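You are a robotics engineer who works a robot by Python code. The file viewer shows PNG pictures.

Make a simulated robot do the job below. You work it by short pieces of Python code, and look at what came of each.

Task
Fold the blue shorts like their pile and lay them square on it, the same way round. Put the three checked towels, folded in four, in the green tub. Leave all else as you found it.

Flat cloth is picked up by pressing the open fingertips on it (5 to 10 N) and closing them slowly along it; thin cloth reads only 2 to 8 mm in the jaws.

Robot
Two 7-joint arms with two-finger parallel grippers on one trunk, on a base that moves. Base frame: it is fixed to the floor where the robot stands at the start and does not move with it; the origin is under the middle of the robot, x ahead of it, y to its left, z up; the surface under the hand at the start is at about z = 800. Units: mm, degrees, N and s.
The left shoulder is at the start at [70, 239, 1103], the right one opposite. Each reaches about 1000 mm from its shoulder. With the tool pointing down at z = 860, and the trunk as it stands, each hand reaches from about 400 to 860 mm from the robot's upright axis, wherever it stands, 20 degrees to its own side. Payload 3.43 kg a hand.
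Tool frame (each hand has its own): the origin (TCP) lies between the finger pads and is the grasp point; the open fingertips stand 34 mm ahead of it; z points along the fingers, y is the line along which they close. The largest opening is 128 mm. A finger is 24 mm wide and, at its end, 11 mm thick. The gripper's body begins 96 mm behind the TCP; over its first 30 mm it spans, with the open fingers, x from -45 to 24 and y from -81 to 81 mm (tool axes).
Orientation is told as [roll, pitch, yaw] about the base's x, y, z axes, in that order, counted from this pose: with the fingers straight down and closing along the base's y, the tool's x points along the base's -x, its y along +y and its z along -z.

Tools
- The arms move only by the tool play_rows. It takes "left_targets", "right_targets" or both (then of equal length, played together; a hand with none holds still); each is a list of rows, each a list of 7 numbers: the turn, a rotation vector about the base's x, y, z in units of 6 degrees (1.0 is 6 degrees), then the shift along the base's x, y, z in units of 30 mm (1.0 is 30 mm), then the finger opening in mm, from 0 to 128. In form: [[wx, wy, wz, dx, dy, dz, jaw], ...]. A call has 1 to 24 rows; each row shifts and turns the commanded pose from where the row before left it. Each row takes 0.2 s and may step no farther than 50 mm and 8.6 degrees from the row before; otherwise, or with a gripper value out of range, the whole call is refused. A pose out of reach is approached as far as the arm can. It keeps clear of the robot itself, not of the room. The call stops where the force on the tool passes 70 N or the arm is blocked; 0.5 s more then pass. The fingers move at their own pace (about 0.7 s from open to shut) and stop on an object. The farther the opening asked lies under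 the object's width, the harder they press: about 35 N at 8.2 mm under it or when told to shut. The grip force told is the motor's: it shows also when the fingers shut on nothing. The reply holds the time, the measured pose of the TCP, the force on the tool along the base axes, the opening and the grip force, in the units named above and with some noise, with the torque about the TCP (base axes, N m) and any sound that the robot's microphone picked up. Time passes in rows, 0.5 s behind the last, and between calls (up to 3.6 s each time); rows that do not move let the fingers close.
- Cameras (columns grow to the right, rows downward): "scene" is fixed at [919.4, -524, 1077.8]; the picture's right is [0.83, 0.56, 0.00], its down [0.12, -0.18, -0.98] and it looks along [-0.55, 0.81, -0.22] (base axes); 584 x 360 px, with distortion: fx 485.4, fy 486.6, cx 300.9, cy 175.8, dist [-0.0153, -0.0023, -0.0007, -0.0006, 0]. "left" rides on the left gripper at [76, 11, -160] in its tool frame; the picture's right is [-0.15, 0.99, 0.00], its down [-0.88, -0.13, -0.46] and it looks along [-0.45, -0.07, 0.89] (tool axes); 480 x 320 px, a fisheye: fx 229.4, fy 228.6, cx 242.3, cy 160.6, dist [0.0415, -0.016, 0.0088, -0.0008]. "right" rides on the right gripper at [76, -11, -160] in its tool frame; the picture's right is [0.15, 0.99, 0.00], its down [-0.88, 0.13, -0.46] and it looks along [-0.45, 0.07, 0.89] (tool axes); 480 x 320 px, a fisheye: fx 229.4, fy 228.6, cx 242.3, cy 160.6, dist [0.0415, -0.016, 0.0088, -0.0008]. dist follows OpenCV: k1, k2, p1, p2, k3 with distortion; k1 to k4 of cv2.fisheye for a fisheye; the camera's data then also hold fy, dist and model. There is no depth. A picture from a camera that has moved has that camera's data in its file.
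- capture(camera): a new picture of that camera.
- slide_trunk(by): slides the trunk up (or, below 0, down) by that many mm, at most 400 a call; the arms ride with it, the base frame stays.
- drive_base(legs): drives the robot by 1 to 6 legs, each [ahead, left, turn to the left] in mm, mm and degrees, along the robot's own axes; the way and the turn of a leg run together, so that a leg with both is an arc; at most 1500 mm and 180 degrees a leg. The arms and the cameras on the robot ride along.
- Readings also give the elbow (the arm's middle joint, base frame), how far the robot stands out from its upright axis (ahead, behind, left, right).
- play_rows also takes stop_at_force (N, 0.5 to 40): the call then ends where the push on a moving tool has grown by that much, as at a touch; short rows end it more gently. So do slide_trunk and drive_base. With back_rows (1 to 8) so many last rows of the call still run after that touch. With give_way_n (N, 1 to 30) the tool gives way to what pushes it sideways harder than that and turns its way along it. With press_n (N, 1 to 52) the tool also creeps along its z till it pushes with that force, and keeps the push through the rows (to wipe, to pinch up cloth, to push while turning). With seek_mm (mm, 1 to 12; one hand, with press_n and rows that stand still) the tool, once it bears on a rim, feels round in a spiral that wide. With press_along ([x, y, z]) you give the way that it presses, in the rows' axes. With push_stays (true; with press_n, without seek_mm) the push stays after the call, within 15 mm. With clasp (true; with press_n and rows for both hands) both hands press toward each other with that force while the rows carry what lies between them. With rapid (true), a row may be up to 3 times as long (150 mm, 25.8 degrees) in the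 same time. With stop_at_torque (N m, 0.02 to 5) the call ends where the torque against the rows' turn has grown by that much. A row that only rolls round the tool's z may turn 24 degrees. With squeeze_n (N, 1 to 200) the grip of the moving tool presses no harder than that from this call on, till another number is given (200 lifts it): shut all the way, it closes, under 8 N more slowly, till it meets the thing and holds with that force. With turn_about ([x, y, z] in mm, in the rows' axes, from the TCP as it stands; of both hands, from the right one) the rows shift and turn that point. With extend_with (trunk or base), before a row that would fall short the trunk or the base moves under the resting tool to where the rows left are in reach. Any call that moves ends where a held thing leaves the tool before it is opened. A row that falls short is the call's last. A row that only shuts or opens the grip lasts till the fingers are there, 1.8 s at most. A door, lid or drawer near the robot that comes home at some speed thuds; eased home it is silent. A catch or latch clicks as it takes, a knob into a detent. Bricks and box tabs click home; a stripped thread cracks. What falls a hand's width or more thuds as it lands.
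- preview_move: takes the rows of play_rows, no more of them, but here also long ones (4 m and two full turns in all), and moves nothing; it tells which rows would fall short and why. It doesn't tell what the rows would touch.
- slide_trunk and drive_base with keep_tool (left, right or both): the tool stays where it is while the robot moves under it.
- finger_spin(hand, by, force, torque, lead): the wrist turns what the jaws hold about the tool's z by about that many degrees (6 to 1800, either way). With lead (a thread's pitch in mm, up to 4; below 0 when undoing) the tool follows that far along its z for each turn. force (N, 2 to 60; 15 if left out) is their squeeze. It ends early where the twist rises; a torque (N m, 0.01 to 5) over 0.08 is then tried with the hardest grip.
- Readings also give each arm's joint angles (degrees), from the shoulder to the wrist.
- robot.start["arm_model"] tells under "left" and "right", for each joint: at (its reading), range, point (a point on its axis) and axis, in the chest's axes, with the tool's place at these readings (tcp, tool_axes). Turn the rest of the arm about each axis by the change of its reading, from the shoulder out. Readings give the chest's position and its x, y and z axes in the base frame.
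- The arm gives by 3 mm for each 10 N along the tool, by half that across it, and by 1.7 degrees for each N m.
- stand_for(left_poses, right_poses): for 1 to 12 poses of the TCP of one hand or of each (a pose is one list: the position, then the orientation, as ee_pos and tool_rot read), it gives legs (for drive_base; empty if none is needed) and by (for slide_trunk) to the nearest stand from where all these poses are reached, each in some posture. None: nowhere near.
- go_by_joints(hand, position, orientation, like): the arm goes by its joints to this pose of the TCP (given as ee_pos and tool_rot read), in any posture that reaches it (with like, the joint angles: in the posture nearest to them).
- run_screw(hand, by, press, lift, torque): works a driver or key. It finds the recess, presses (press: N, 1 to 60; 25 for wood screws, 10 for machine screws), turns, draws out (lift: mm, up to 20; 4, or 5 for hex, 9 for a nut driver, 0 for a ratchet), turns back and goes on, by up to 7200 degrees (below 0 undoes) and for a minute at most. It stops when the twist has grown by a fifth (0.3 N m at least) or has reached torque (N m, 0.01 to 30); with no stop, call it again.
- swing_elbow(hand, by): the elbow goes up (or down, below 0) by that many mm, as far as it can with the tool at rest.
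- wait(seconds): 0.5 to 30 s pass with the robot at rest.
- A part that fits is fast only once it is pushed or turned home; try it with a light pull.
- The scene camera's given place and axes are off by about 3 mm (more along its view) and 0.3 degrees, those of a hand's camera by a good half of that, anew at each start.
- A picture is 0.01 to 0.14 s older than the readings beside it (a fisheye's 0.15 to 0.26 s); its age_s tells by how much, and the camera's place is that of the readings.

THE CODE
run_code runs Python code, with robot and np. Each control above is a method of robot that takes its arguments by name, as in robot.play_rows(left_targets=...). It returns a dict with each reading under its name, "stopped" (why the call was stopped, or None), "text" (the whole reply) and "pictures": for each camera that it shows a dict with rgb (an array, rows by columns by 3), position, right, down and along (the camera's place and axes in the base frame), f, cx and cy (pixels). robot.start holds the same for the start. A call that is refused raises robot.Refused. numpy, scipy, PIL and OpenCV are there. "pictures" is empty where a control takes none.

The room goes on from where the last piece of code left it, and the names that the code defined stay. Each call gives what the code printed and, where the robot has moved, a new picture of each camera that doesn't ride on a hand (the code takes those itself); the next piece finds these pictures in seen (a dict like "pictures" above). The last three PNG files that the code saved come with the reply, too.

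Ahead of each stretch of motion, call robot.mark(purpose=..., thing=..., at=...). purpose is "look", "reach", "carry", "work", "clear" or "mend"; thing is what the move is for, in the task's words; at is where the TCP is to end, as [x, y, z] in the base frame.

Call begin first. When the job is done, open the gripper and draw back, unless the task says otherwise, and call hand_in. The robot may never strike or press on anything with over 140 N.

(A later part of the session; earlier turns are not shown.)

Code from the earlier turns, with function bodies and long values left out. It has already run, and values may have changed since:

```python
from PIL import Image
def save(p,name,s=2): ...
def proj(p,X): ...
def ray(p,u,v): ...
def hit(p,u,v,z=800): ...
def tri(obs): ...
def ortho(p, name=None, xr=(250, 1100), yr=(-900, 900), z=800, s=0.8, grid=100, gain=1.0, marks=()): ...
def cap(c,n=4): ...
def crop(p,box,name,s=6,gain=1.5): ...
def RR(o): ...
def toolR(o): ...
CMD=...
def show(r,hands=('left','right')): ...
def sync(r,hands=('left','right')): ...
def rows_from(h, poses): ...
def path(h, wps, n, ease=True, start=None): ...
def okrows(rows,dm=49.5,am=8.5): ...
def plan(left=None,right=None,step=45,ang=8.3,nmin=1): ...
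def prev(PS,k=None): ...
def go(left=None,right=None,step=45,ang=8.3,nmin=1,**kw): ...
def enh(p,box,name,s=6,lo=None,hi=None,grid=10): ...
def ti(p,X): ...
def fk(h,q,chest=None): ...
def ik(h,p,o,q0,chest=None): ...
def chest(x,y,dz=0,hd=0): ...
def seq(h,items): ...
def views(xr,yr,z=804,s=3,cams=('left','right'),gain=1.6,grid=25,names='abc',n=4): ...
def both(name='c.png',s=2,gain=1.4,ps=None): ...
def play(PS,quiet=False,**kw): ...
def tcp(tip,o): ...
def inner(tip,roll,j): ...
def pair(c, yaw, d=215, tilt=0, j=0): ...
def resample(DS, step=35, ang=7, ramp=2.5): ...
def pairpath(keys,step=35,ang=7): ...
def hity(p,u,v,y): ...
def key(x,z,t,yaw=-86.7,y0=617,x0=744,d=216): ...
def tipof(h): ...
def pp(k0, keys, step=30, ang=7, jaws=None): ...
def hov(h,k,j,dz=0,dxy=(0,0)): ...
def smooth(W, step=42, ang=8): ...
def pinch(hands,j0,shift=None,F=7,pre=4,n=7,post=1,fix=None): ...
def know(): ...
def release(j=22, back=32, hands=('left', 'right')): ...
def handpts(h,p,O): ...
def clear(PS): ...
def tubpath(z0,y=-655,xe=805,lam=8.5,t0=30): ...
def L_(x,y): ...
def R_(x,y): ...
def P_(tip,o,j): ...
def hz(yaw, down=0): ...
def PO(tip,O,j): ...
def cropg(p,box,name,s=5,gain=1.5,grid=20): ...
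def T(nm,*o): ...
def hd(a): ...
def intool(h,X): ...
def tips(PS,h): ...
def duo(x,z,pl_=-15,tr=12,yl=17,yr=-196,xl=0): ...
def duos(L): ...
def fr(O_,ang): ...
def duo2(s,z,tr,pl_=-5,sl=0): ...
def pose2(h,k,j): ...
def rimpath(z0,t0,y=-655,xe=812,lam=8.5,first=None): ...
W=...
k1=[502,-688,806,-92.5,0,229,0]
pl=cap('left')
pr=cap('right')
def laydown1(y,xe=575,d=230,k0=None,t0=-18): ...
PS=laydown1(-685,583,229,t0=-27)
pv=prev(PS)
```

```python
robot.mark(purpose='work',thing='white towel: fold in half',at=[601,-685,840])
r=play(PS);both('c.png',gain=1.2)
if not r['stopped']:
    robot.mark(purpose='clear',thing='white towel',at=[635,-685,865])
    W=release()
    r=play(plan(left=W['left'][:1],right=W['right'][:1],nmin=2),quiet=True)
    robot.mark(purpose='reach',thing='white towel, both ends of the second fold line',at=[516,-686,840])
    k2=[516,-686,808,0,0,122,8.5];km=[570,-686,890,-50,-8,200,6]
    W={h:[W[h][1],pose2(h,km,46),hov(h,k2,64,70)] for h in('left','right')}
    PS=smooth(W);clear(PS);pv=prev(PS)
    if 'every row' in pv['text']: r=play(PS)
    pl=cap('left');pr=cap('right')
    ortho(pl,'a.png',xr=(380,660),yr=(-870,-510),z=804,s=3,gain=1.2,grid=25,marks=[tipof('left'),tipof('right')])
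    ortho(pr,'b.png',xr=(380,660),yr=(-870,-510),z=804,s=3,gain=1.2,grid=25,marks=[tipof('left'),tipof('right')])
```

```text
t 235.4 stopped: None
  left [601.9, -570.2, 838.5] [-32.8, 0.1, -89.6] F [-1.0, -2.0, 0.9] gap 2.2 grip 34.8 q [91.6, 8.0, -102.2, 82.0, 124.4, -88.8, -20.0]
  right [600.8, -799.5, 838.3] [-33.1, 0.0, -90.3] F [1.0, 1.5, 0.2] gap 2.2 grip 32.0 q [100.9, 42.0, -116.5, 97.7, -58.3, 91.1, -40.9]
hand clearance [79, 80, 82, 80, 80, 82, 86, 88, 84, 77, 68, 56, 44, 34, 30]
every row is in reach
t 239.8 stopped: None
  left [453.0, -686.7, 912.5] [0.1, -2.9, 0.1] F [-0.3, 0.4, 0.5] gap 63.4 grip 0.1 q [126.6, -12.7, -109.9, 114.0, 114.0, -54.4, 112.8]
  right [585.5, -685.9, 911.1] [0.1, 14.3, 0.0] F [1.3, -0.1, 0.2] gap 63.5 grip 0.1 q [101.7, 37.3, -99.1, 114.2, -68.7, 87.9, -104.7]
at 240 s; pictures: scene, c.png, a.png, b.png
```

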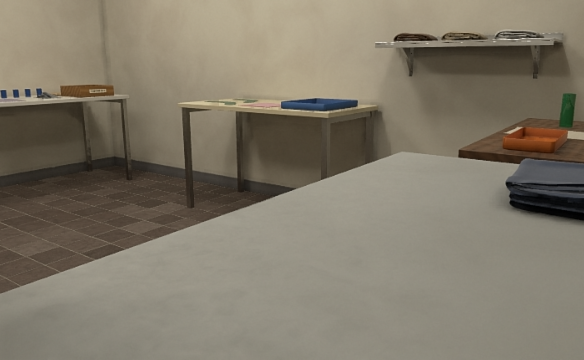

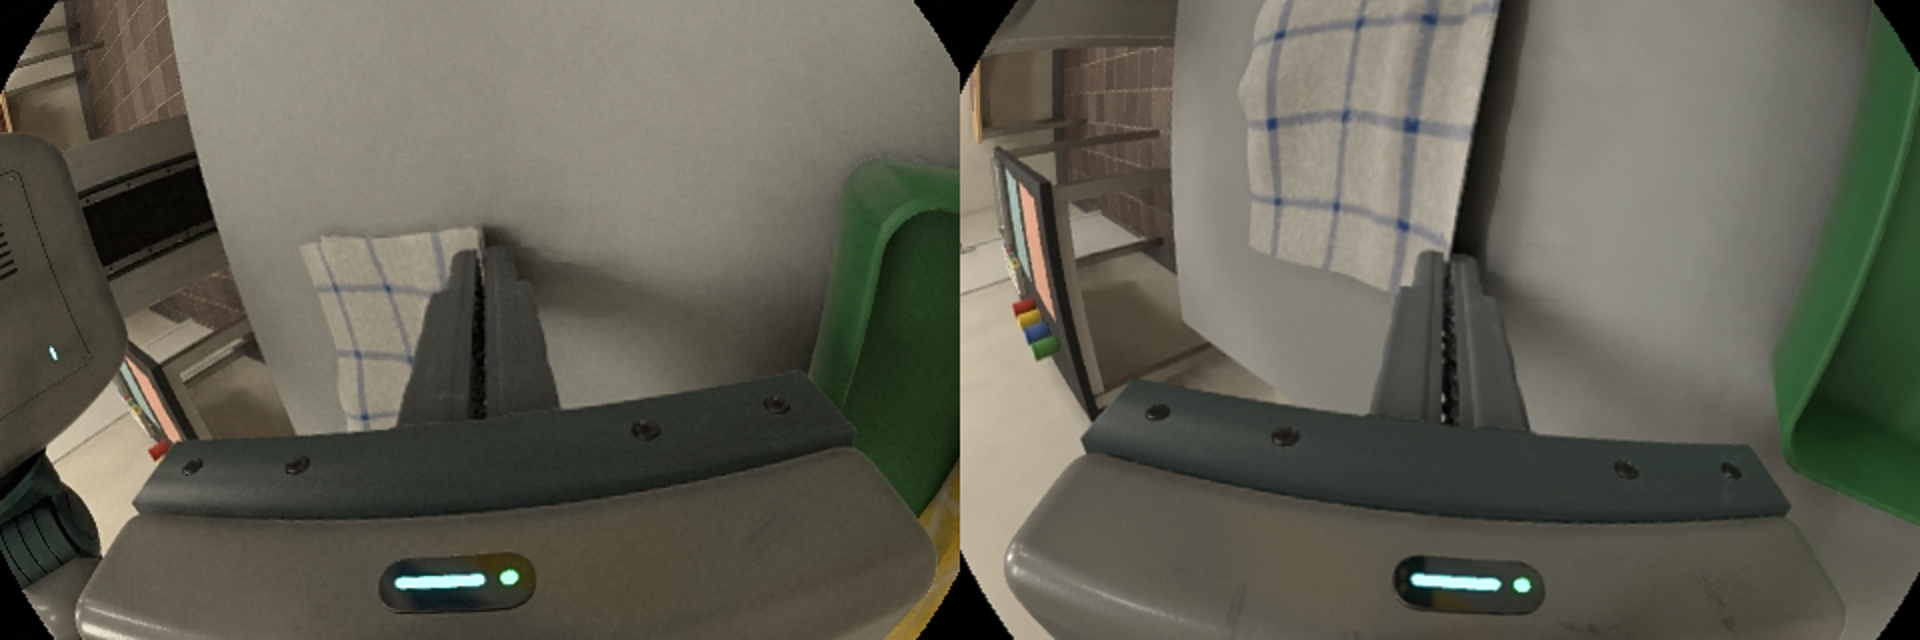

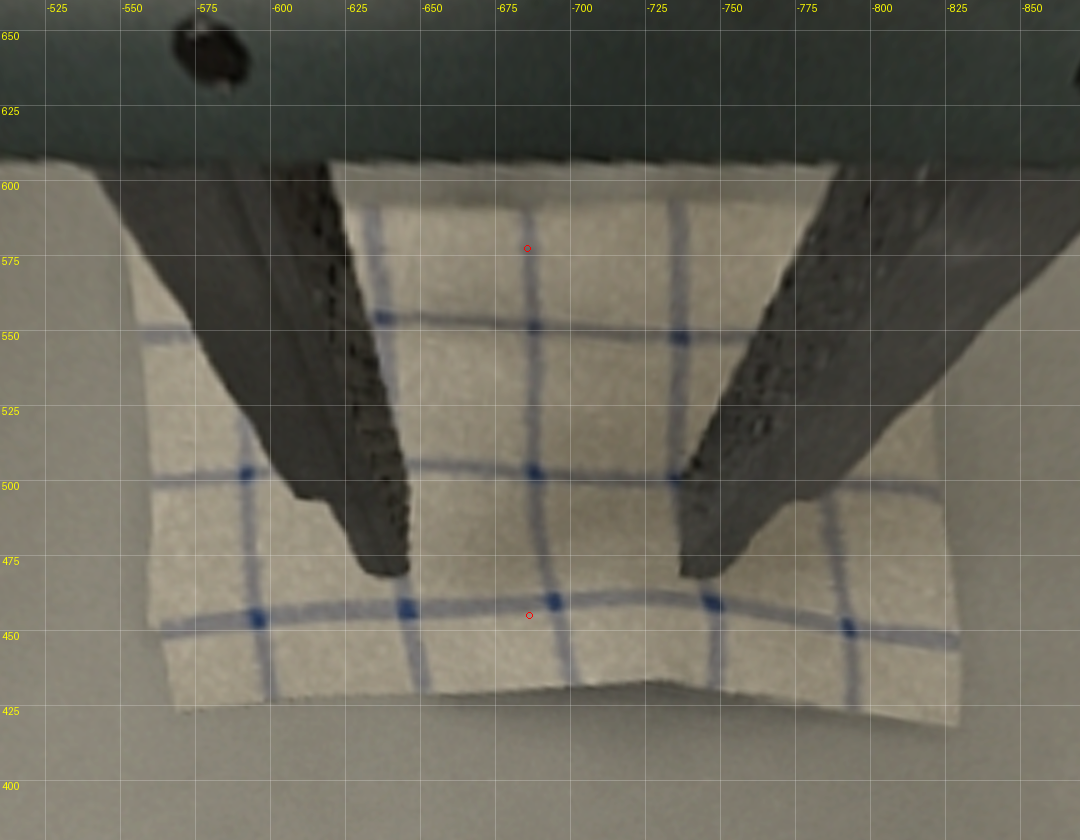

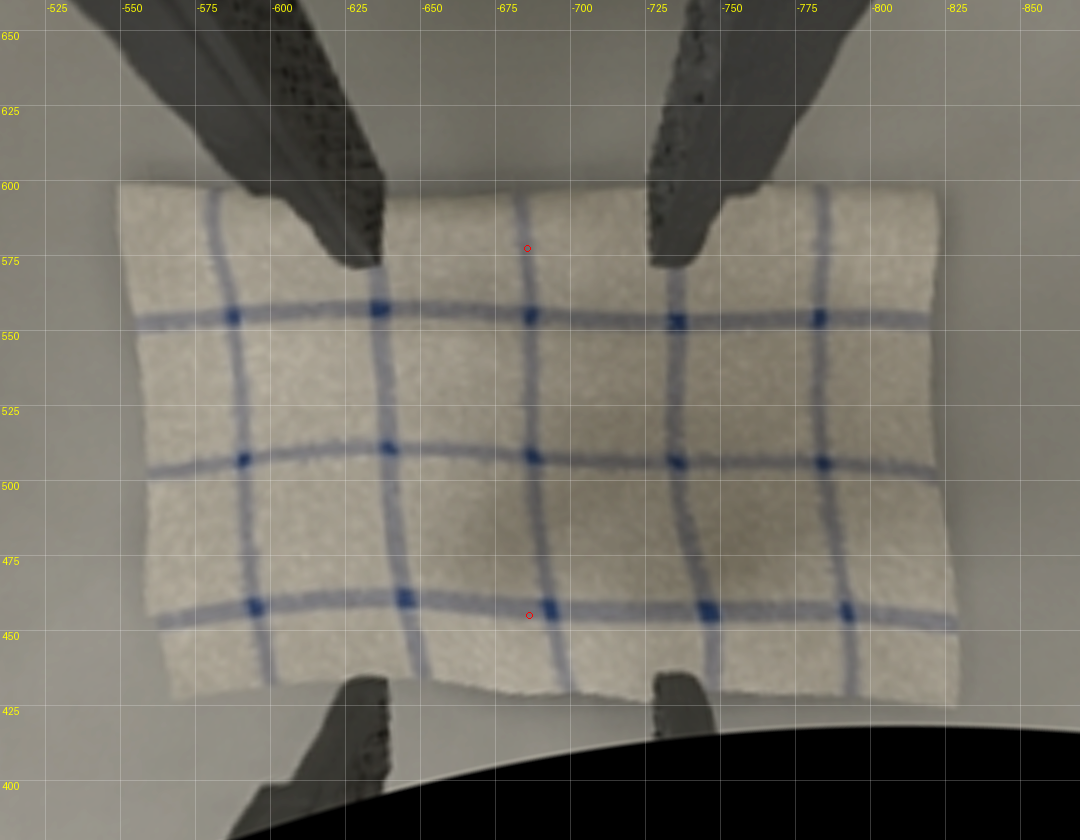

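```python
pl=cap('left',12);pr=cap('right',12)
cropg(pl,(110,50,370,170),'a.png',5,1.4);cropg(pr,(110,0,370,170),'b.png',5,1.4)
def op(p,x,y,z=804):
    u,v,_=proj(p,np.array([x,y,z],float));return (p,float(u),float(v))
for a,b in [((459,-695),(457,-693)),((459,-748),(456,-746)),((457,-646),(461,-645)),((451,-793),(456,-792)),((454,-596),(458,-595)),((502,-688),(508,-688)),((431,-700),(429,-699)),((430,-749),(430,-748)),((500,-736),(506,-736))]:
    T('',op(pl,*a),op(pr,*b))
```

```text
[ 458. -694.  807.] [0.9 0.9]
 [ 457. -746.  809.] [0.7 0.7]
 [ 459. -645.  798.] [0.7 0.7]
 [ 453. -795.  797.] [0.8 0.8]
 [ 456. -594.  798.] [0.6 0.6]
 [ 507. -688.  795.] [0.3 0.3]
 [ 430. -699.  807.] [0.4 0.4]
 [ 430. -748.  804.] [0.5 0.5]
 [ 504. -738.  795.] [0.4 0.4]
at 240 s; pictures: a.png, b.png
```

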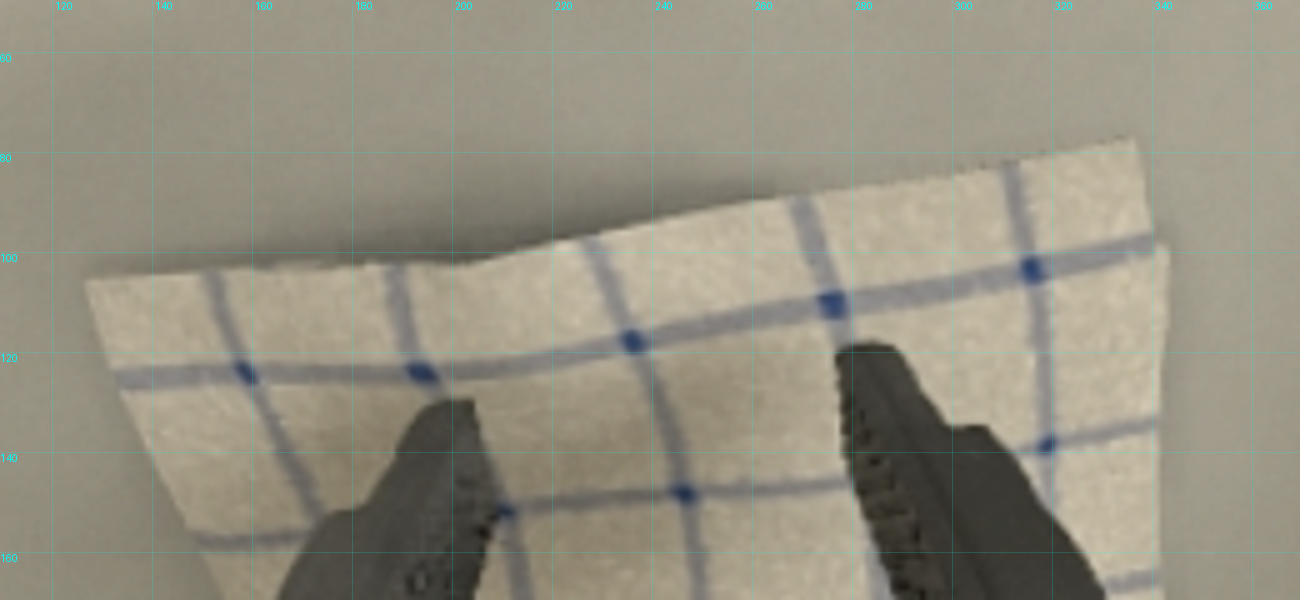

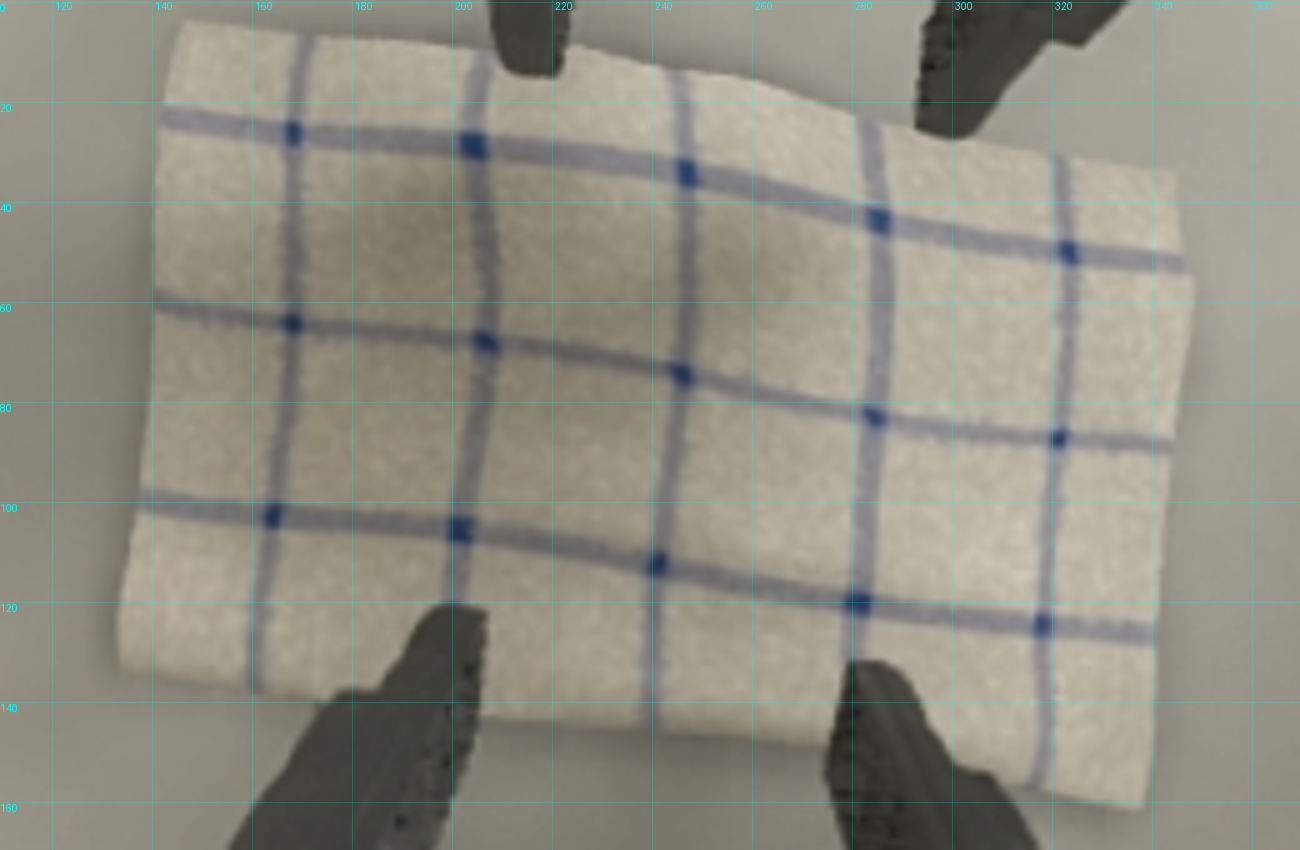

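```python
robot.mark(purpose='mend',thing='white towel: lay the first fold again, its lower edge unrolled',at=[590,-686,840])
k1=[588,-686,818,-90,0,228,0];km=[560,-686,875,-50,0,195,5]
PS=smooth({h:[pose2(h,km,44),hov(h,k1,30,25),pose2(h,k1,30)] for h in('left','right')});clear(PS);pv=prev(PS)
if 'every row' in pv['text']: r=play(PS)
pl=cap('left');pr=cap('right')
ortho(pl,'a.png',xr=(380,660),yr=(-700,-500),z=804,s=3,gain=1.2,grid=25,marks=[tipof('left'),tipof('right')])
ortho(pr,'b.png',xr=(380,660),yr=(-870,-650),z=804,s=3,gain=1.2,grid=25,marks=[tipof('left'),tipof('right')])
both(gain=1.2,ps=(pl,pr))
```

```text
hand clearance [36, 43, 52, 60, 67, 72, 76, 76, 74, 74, 77, 79, 77, 77]
every row is in reach
t 243.2 stopped: None
  left [588.1, -571.6, 851.7] [-0.5, 0.0, -90.1] F [-0.3, -0.1, 0.5] gap 31.4 grip 0.1 q [107.4, 8.3, -112.3, 109.5, 101.1, -66.2, 5.0]
  right [587.3, -799.8, 851.6] [0.0, -0.2, -90.2] F [0.7, 0.5, 0.2] gap 31.5 grip 0.1 q [104.9, 53.9, -111.5, 126.4, -88.8, 77.5, -18.8]
at 243 s; pictures: scene, a.png, b.png, c.png
```

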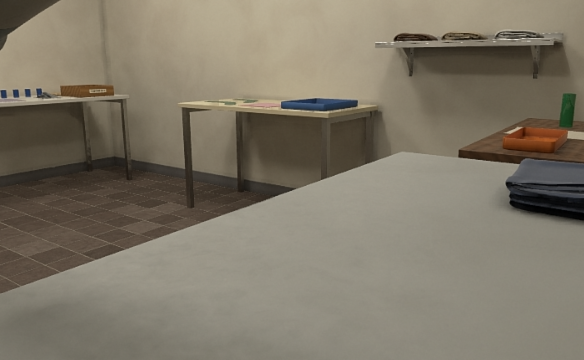

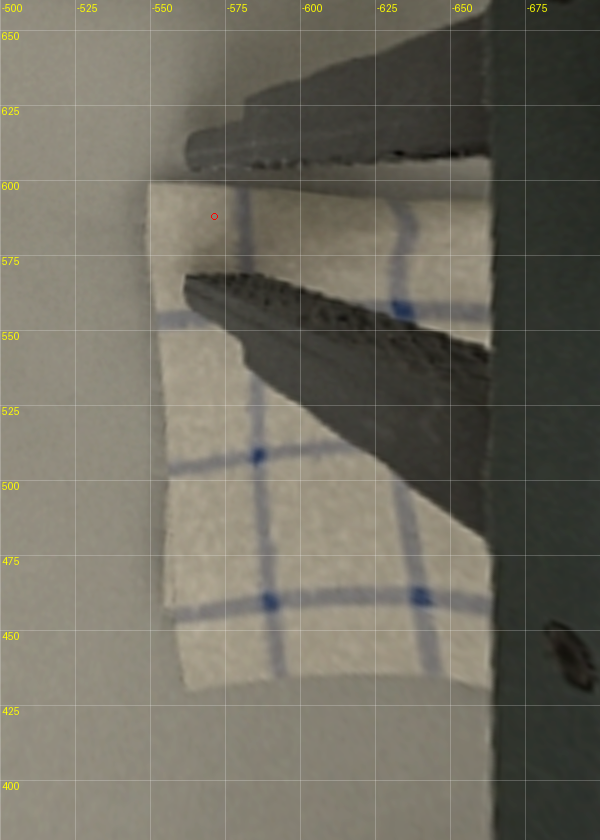

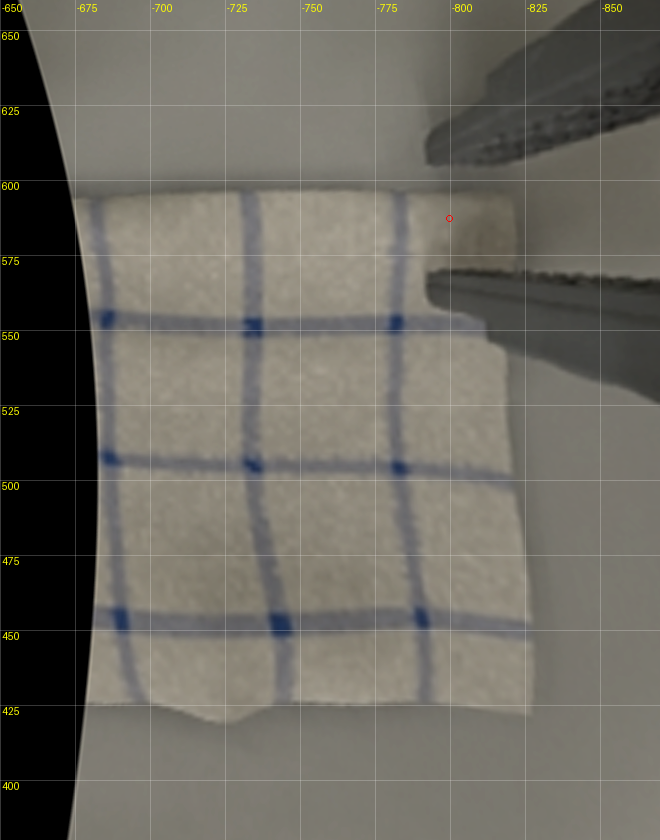

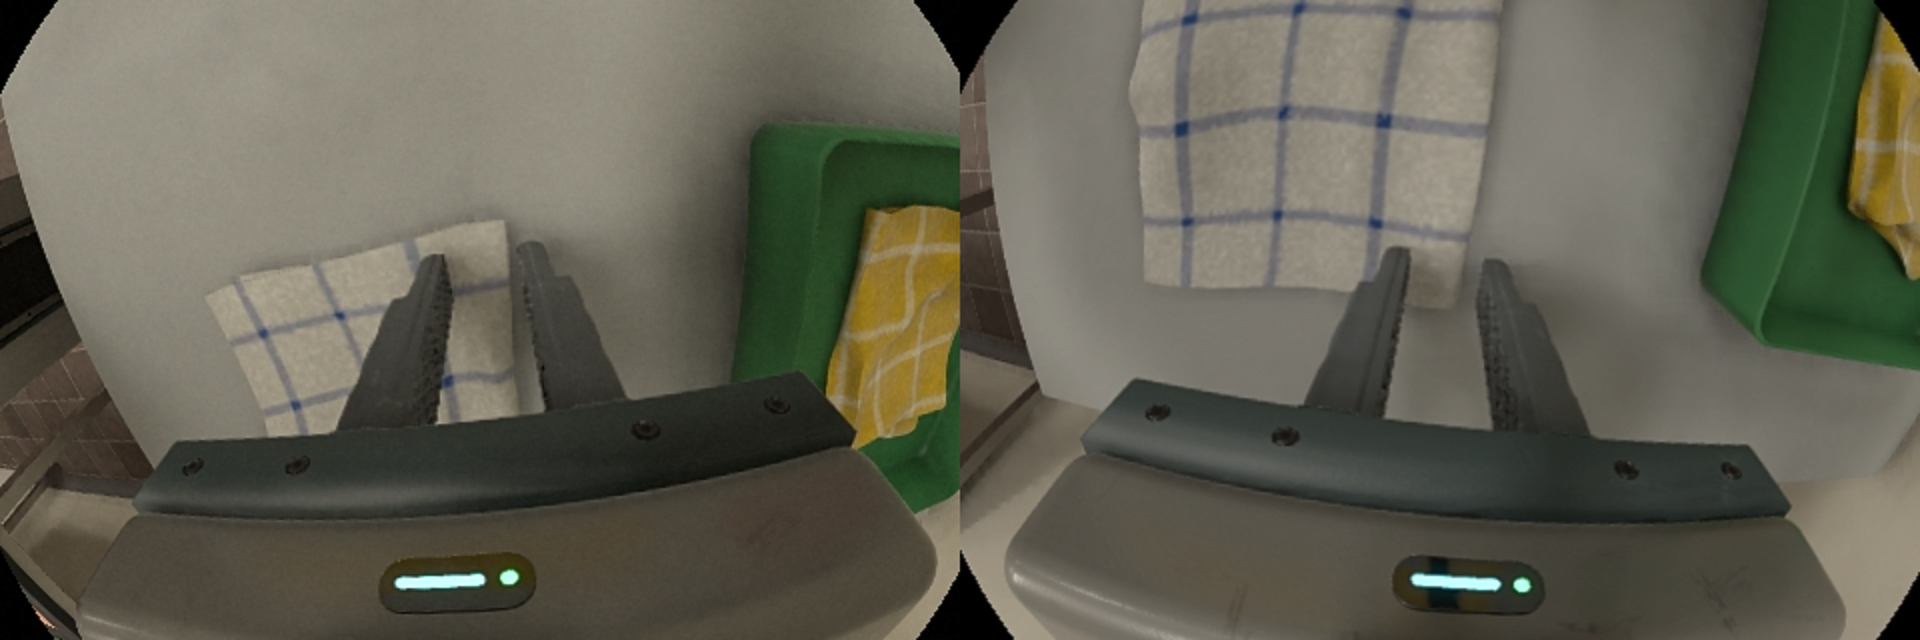

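```python
k1=[587,-686,806,-90,0,228,0]
r=play(smooth({h:[pose2(h,k1,30)] for h in('left','right')},step=12),quiet=True)
r=pinch(('left','right'),30,F=5,pre=4,n=6,fix={'left':[1,0,-2],'right':[-2,0,-2]},shift={'left':[10,0,0],'right':[10,0,0]})
both('a.png',gain=1.2)
for h in CMD: CMD[h]['p'][2]-=1.5
k0=know();d=k0[5]
if min(r['left_finger_gap'],r['right_finger_gap'])>1.5:
    PS=pp(k0,[[545,-686,900,-90,-14,d,0],[440,-686,975,-90,-29,d,0],[372,-686,975,-90,-34,d,0]],step=28);pv=prev(PS)
    if 'every row' in pv['text']: r=play(PS)
both(gain=1.2)
```

```text
t 246.8 stopped: None
  left [597.5, -572.8, 836.6] [0.0, -0.2, -90.0] F [-2.0, -1.1, 5.2] gap 2.7 grip 34.9 q [105.7, 8.0, -113.1, 107.9, 99.2, -65.6, 4.5]
  right [595.1, -799.6, 836.6] [-0.3, 0.0, -90.2] F [-0.7, 0.7, 4.4] gap 0.0 grip 25.2 q [102.8, 53.3, -111.6, 124.4, -90.0, 76.5, -19.8]
at 247 s; pictures: scene, a.png, c.png
```

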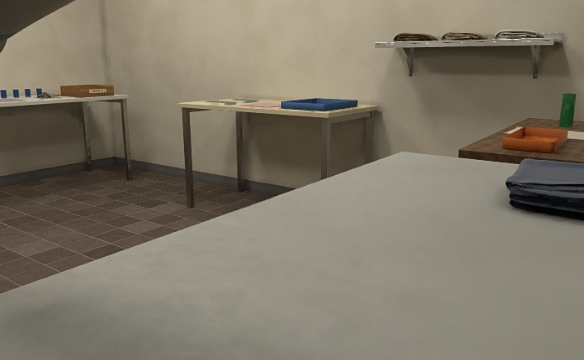

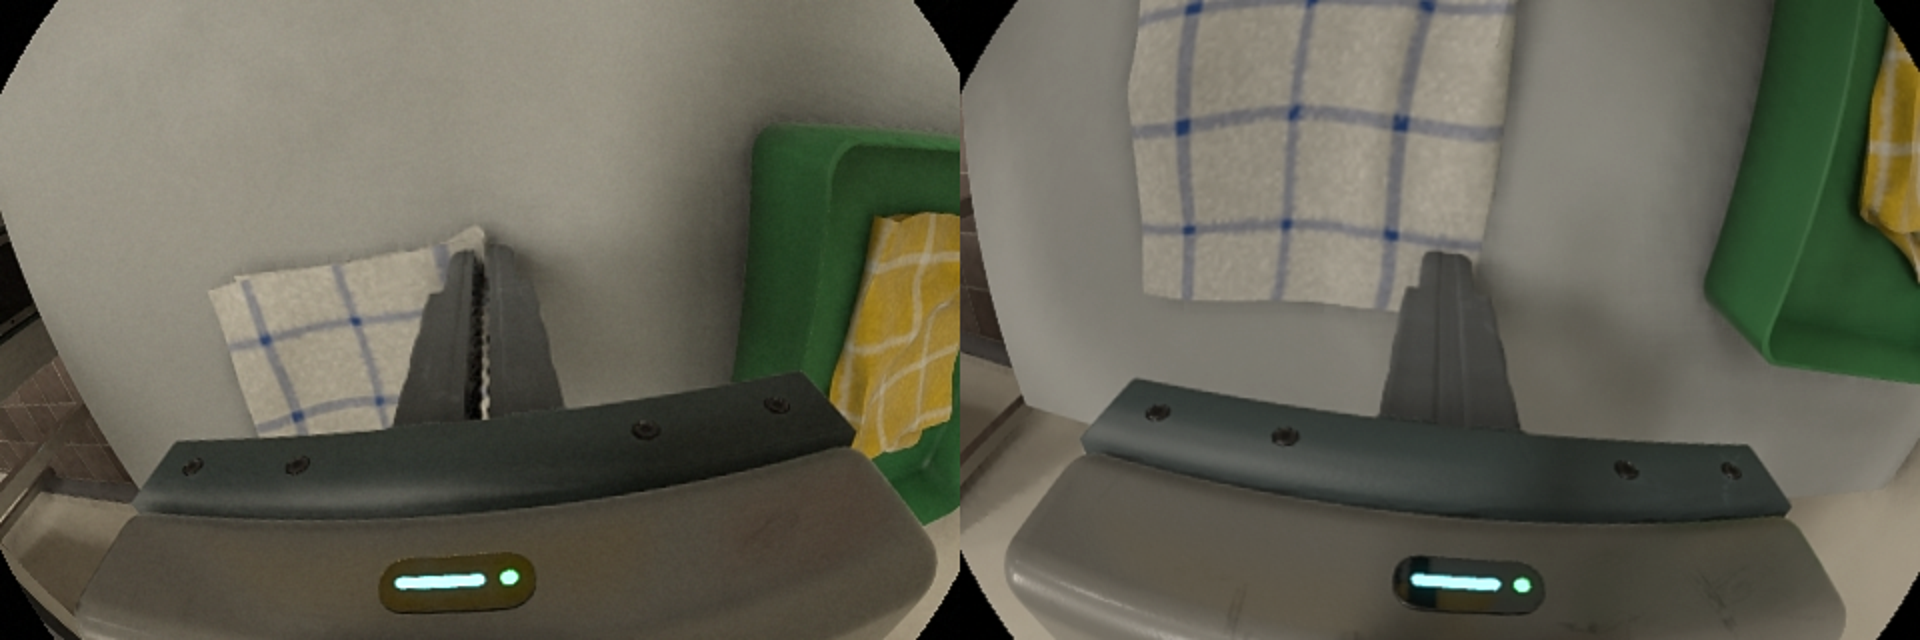

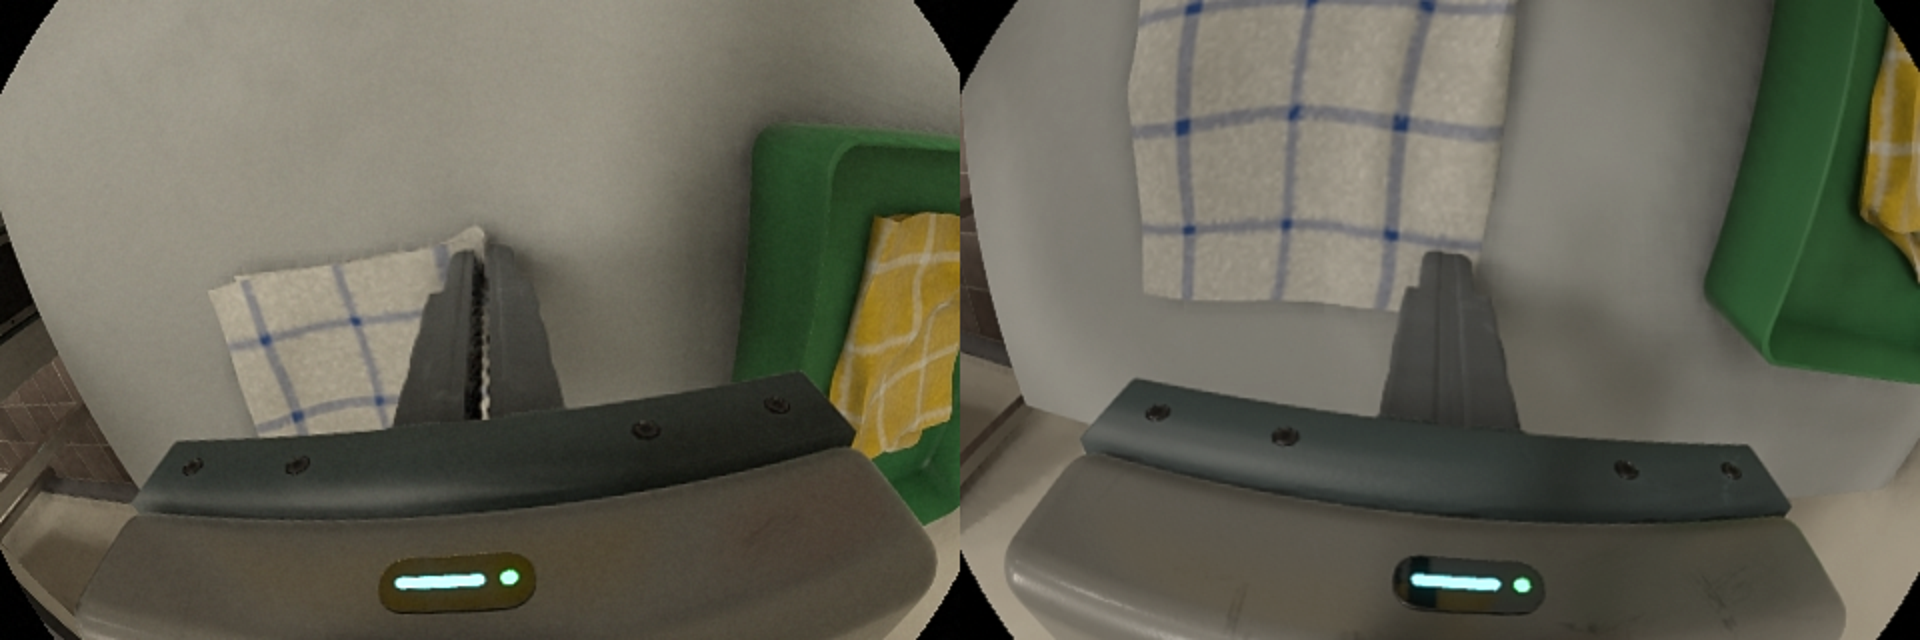

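```python
o=[0,0,-90]
r=play(smooth({'right':[P_([594,-800,812],o,6),P_([586,-800,814],o,28)]},step=8),quiet=True)
pr=cap('right');ortho(pr,'b.png',xr=(500,660),yr=(-860,-700),z=804,s=5,gain=1.2,grid=25,marks=[tipof('right')]);print(tipof('right'),r['right_finger_gap'])
```

```text
[ 586.35913366 -800.14045215  814.20010357] 28.5
at 248 s; pictures: scene, b.png
```

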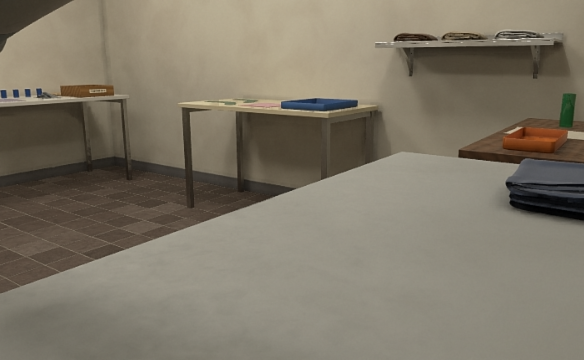

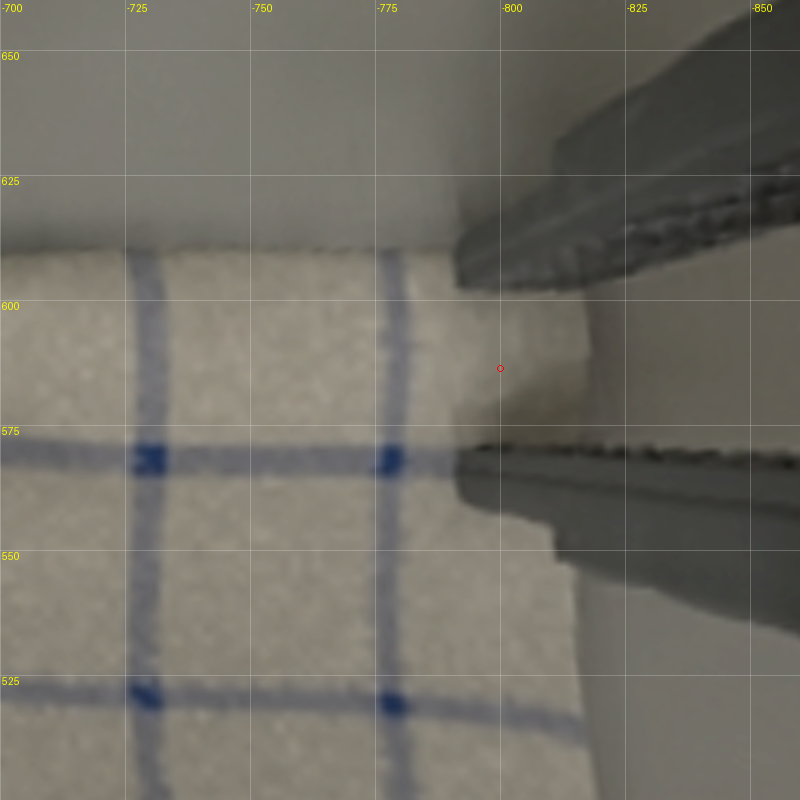

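```python
r=play(smooth({'right':[P_([585,-798,806],o,28)]},step=12),quiet=True)
r=pinch(('right',),28,F=7,pre=4,n=5,fix={'right':[0,0,-2]})
both('a.png',gain=1.2)
for h in CMD: CMD[h]['p'][2]-=1.5
k0=know();d=k0[5];print(k0)
if min(r['left_finger_gap'],r['right_finger_gap'])>1.5:
    PS=pp(k0,[[545,-686,900,-90,-14,d,0],[440,-686,975,-90,-29,d,0],[372,-686,975,-90,-34,d,0]],step=28);pv=prev(PS)
    if 'every row' in pv['text']: r=play(PS)
both(gain=1.2)
```

```text
t 252.3 stopped: None
  right [585.5, -797.9, 836.7] [0.0, -0.1, -89.9] F [0.0, 0.0, 7.9] gap 2.2 grip 35.1 q [102.3, 53.8, -110.9, 126.4, -90.9, 77.0, -18.5]
[np.float64(591.5187332099741), np.float64(-685.3296705370294), np.float64(801.1504401704824), np.float64(-93.05882454075902), 0, np.float64(225.58075316247565), 0]
every row is in reach
t 255.5 stopped: None
  left [391.7, -572.6, 1003.5] [-34.4, 0.1, -90.0] F [0.1, -1.3, 0.3] gap 2.7 grip 35.2 q [110.2, 10.9, -95.0, 117.6, 141.9, -73.9, 6.0]
  right [390.7, -799.6, 1002.4] [-33.9, 0.0, -90.1] F [1.6, 1.0, 0.0] gap 2.2 grip 35.4 q [117.4, 58.0, -104.5, 135.5, -41.0, 94.9, -14.1]
at 257 s; pictures: scene, a.png, c.png
```

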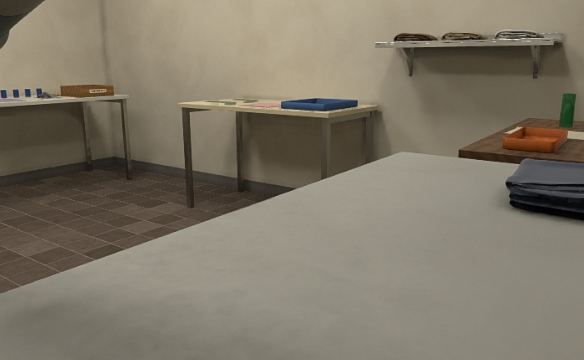

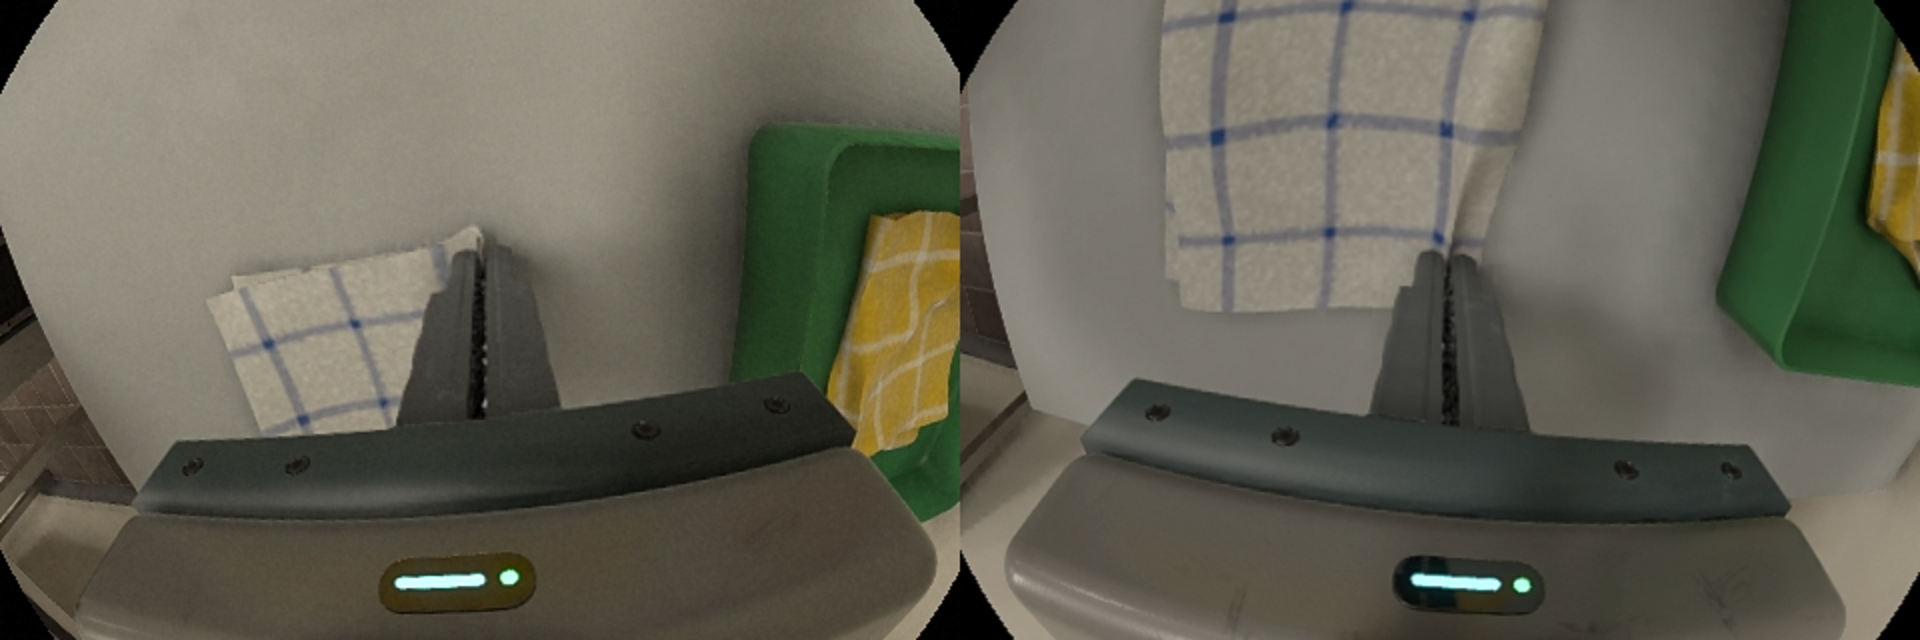

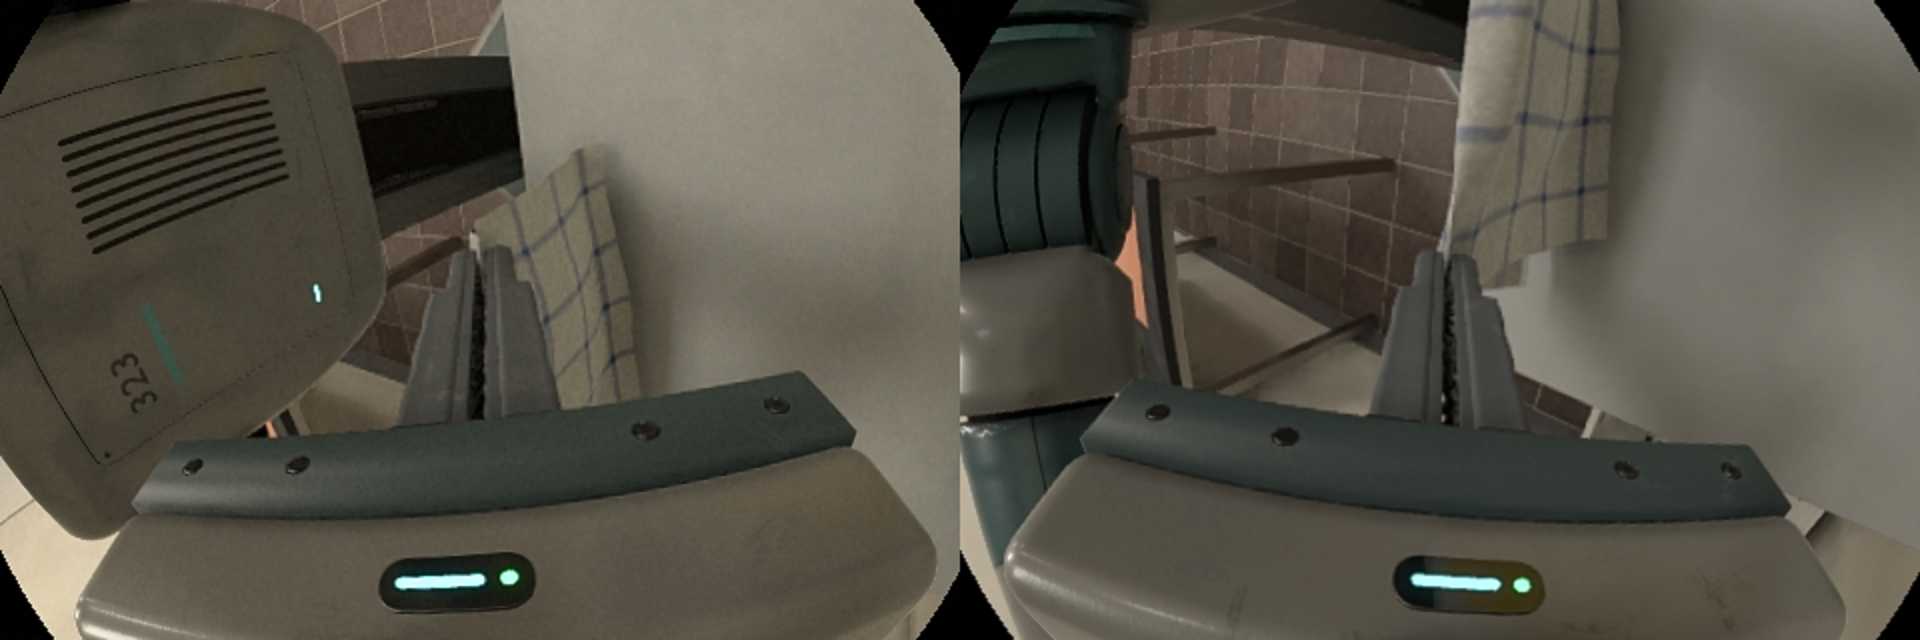

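```python
r=robot.drive_base(legs=[[-62,-20,0]],keep_tool='both');sync(r);print(r['robot x, y, heading'])
k0=know();k0[4]=-34;d=k0[5]
PS=pp(k0,[[520,-686,1005,-90,-10,d,0],[680,-686,1000,-90,8,d,0],[692,-686,958,-90,10,d,0],[660,-686,928,-90,10,d,0],[580,-686,920,-90,8,d,0],[528,-686,872,-90,5,d,0],[497,-686,808,-90,2,d,0]],step=27);print(len(PS['left']));pv=prev(PS)
if 'every row' in pv['text']: r=play(PS)
pl=cap('left');pr=cap('right')
ortho(pl,'a.png',xr=(440,740),yr=(-700,-500),z=804,s=3,gain=1.2,grid=25,marks=[tipof('left'),tipof('right')])
ortho(pr,'b.png',xr=(440,740),yr=(-870,-650),z=804,s=3,gain=1.2,grid=25,marks=[tipof('left'),tipof('right')])
both(gain=1.2,ps=(pl,pr))
```

```text
[36.3, -549.3, 0.2]
24
every row is in reach
t 265.4 stopped: None
  left [495.4, -572.9, 841.5] [2.2, -0.2, -90.0] F [0.0, 0.1, 0.4] gap 2.6 grip 35.4 q [105.7, 10.8, -111.0, 118.2, 93.2, -67.5, 14.1]
  right [495.3, -799.2, 841.9] [1.9, 0.2, -90.0] F [0.8, 0.5, 0.4] gap 2.2 grip 35.1 q [102.9, 53.3, -110.5, 133.2, -93.4, 76.9, -10.6]
at 265 s; pictures: scene, a.png, b.png, c.png
```

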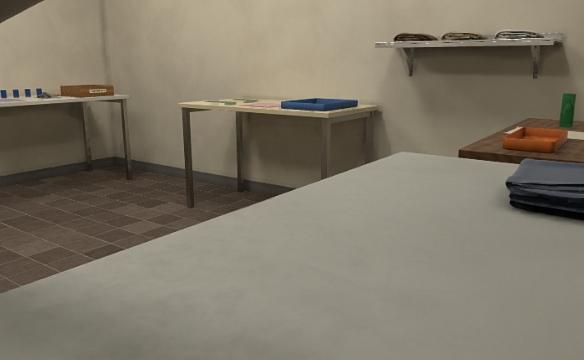

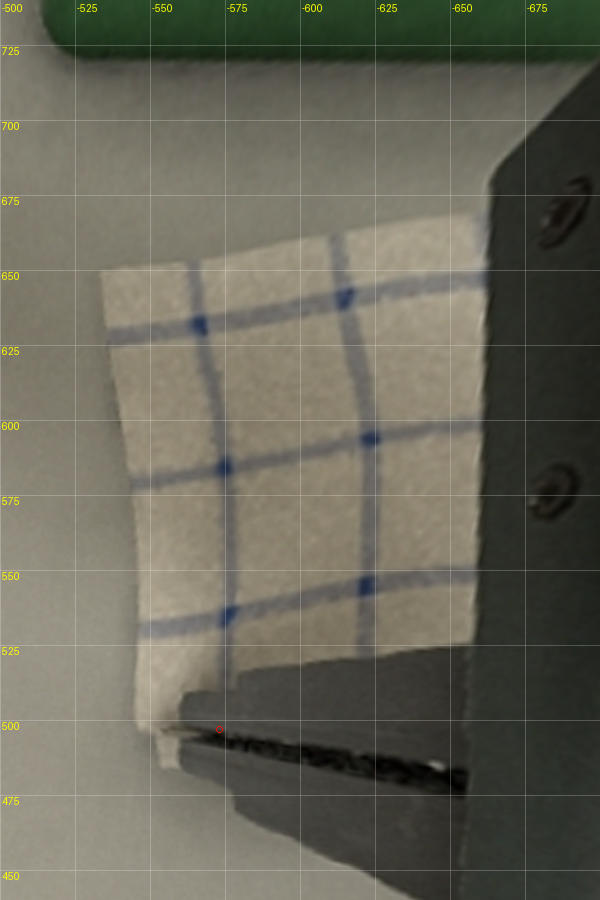

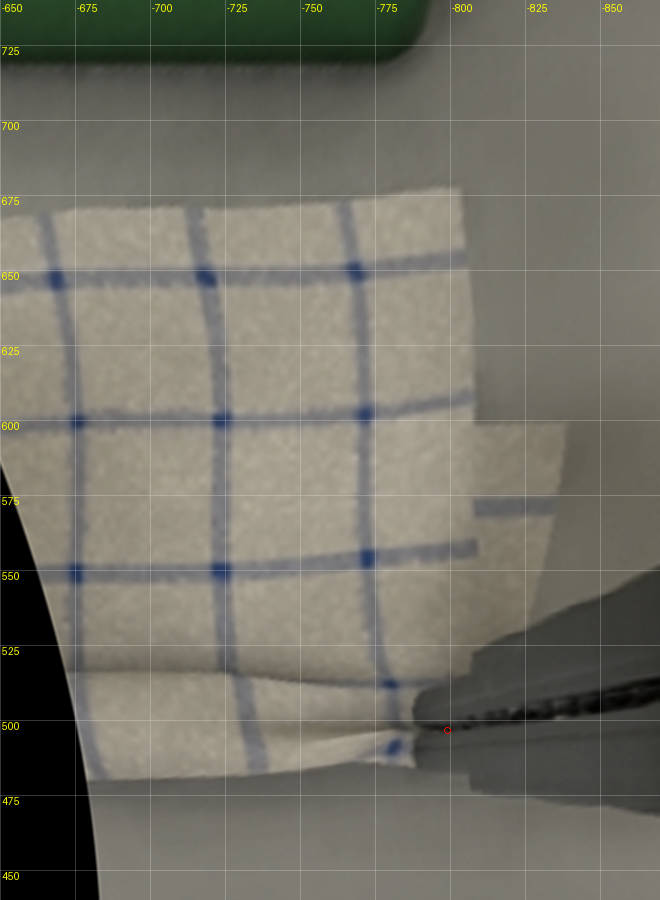

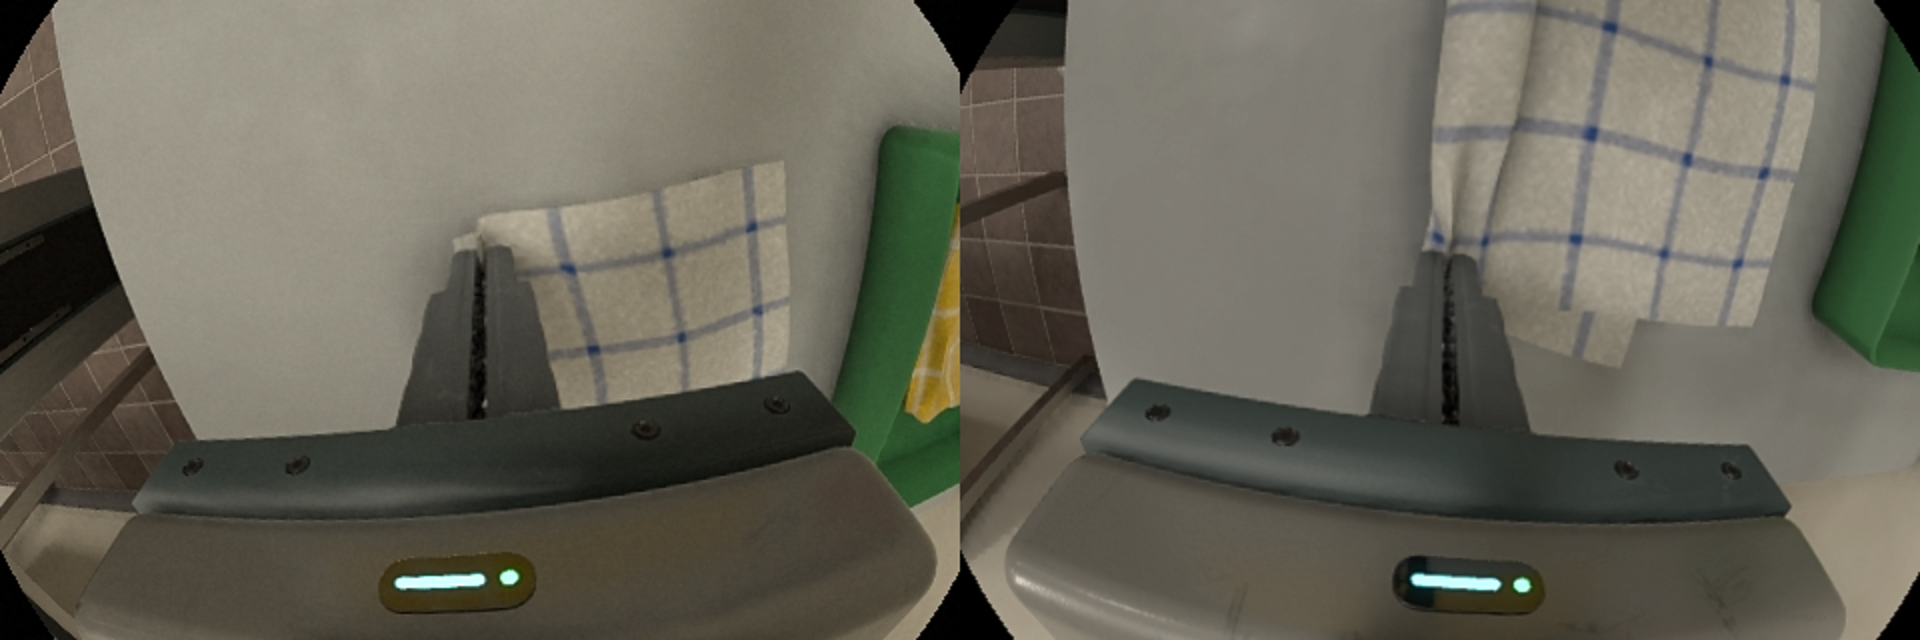

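```python
pl,pr,psn=cap('left',3),cap('right',3),cap('scene',4)
both('c.png',2,1.2,(pl,pr))
save(psn,'s.png',2)
a=ortho(pl,'ol.png',xr=(380,780),yr=(-920,-460),z=803,s=1.7,grid=50)
b=ortho(pr,'or.png',xr=(380,780),yr=(-920,-460),z=803,s=1.7,grid=50)
I=Image.new('RGB',(a.width*2,a.height));I.paste(a,(0,0));I.paste(b,(a.width,0));I.save('o.png')
import os
os.remove('ol.png');os.remove('or.png')
```

```text
at 265 s; pictures: c.png, s.png, o.png
```

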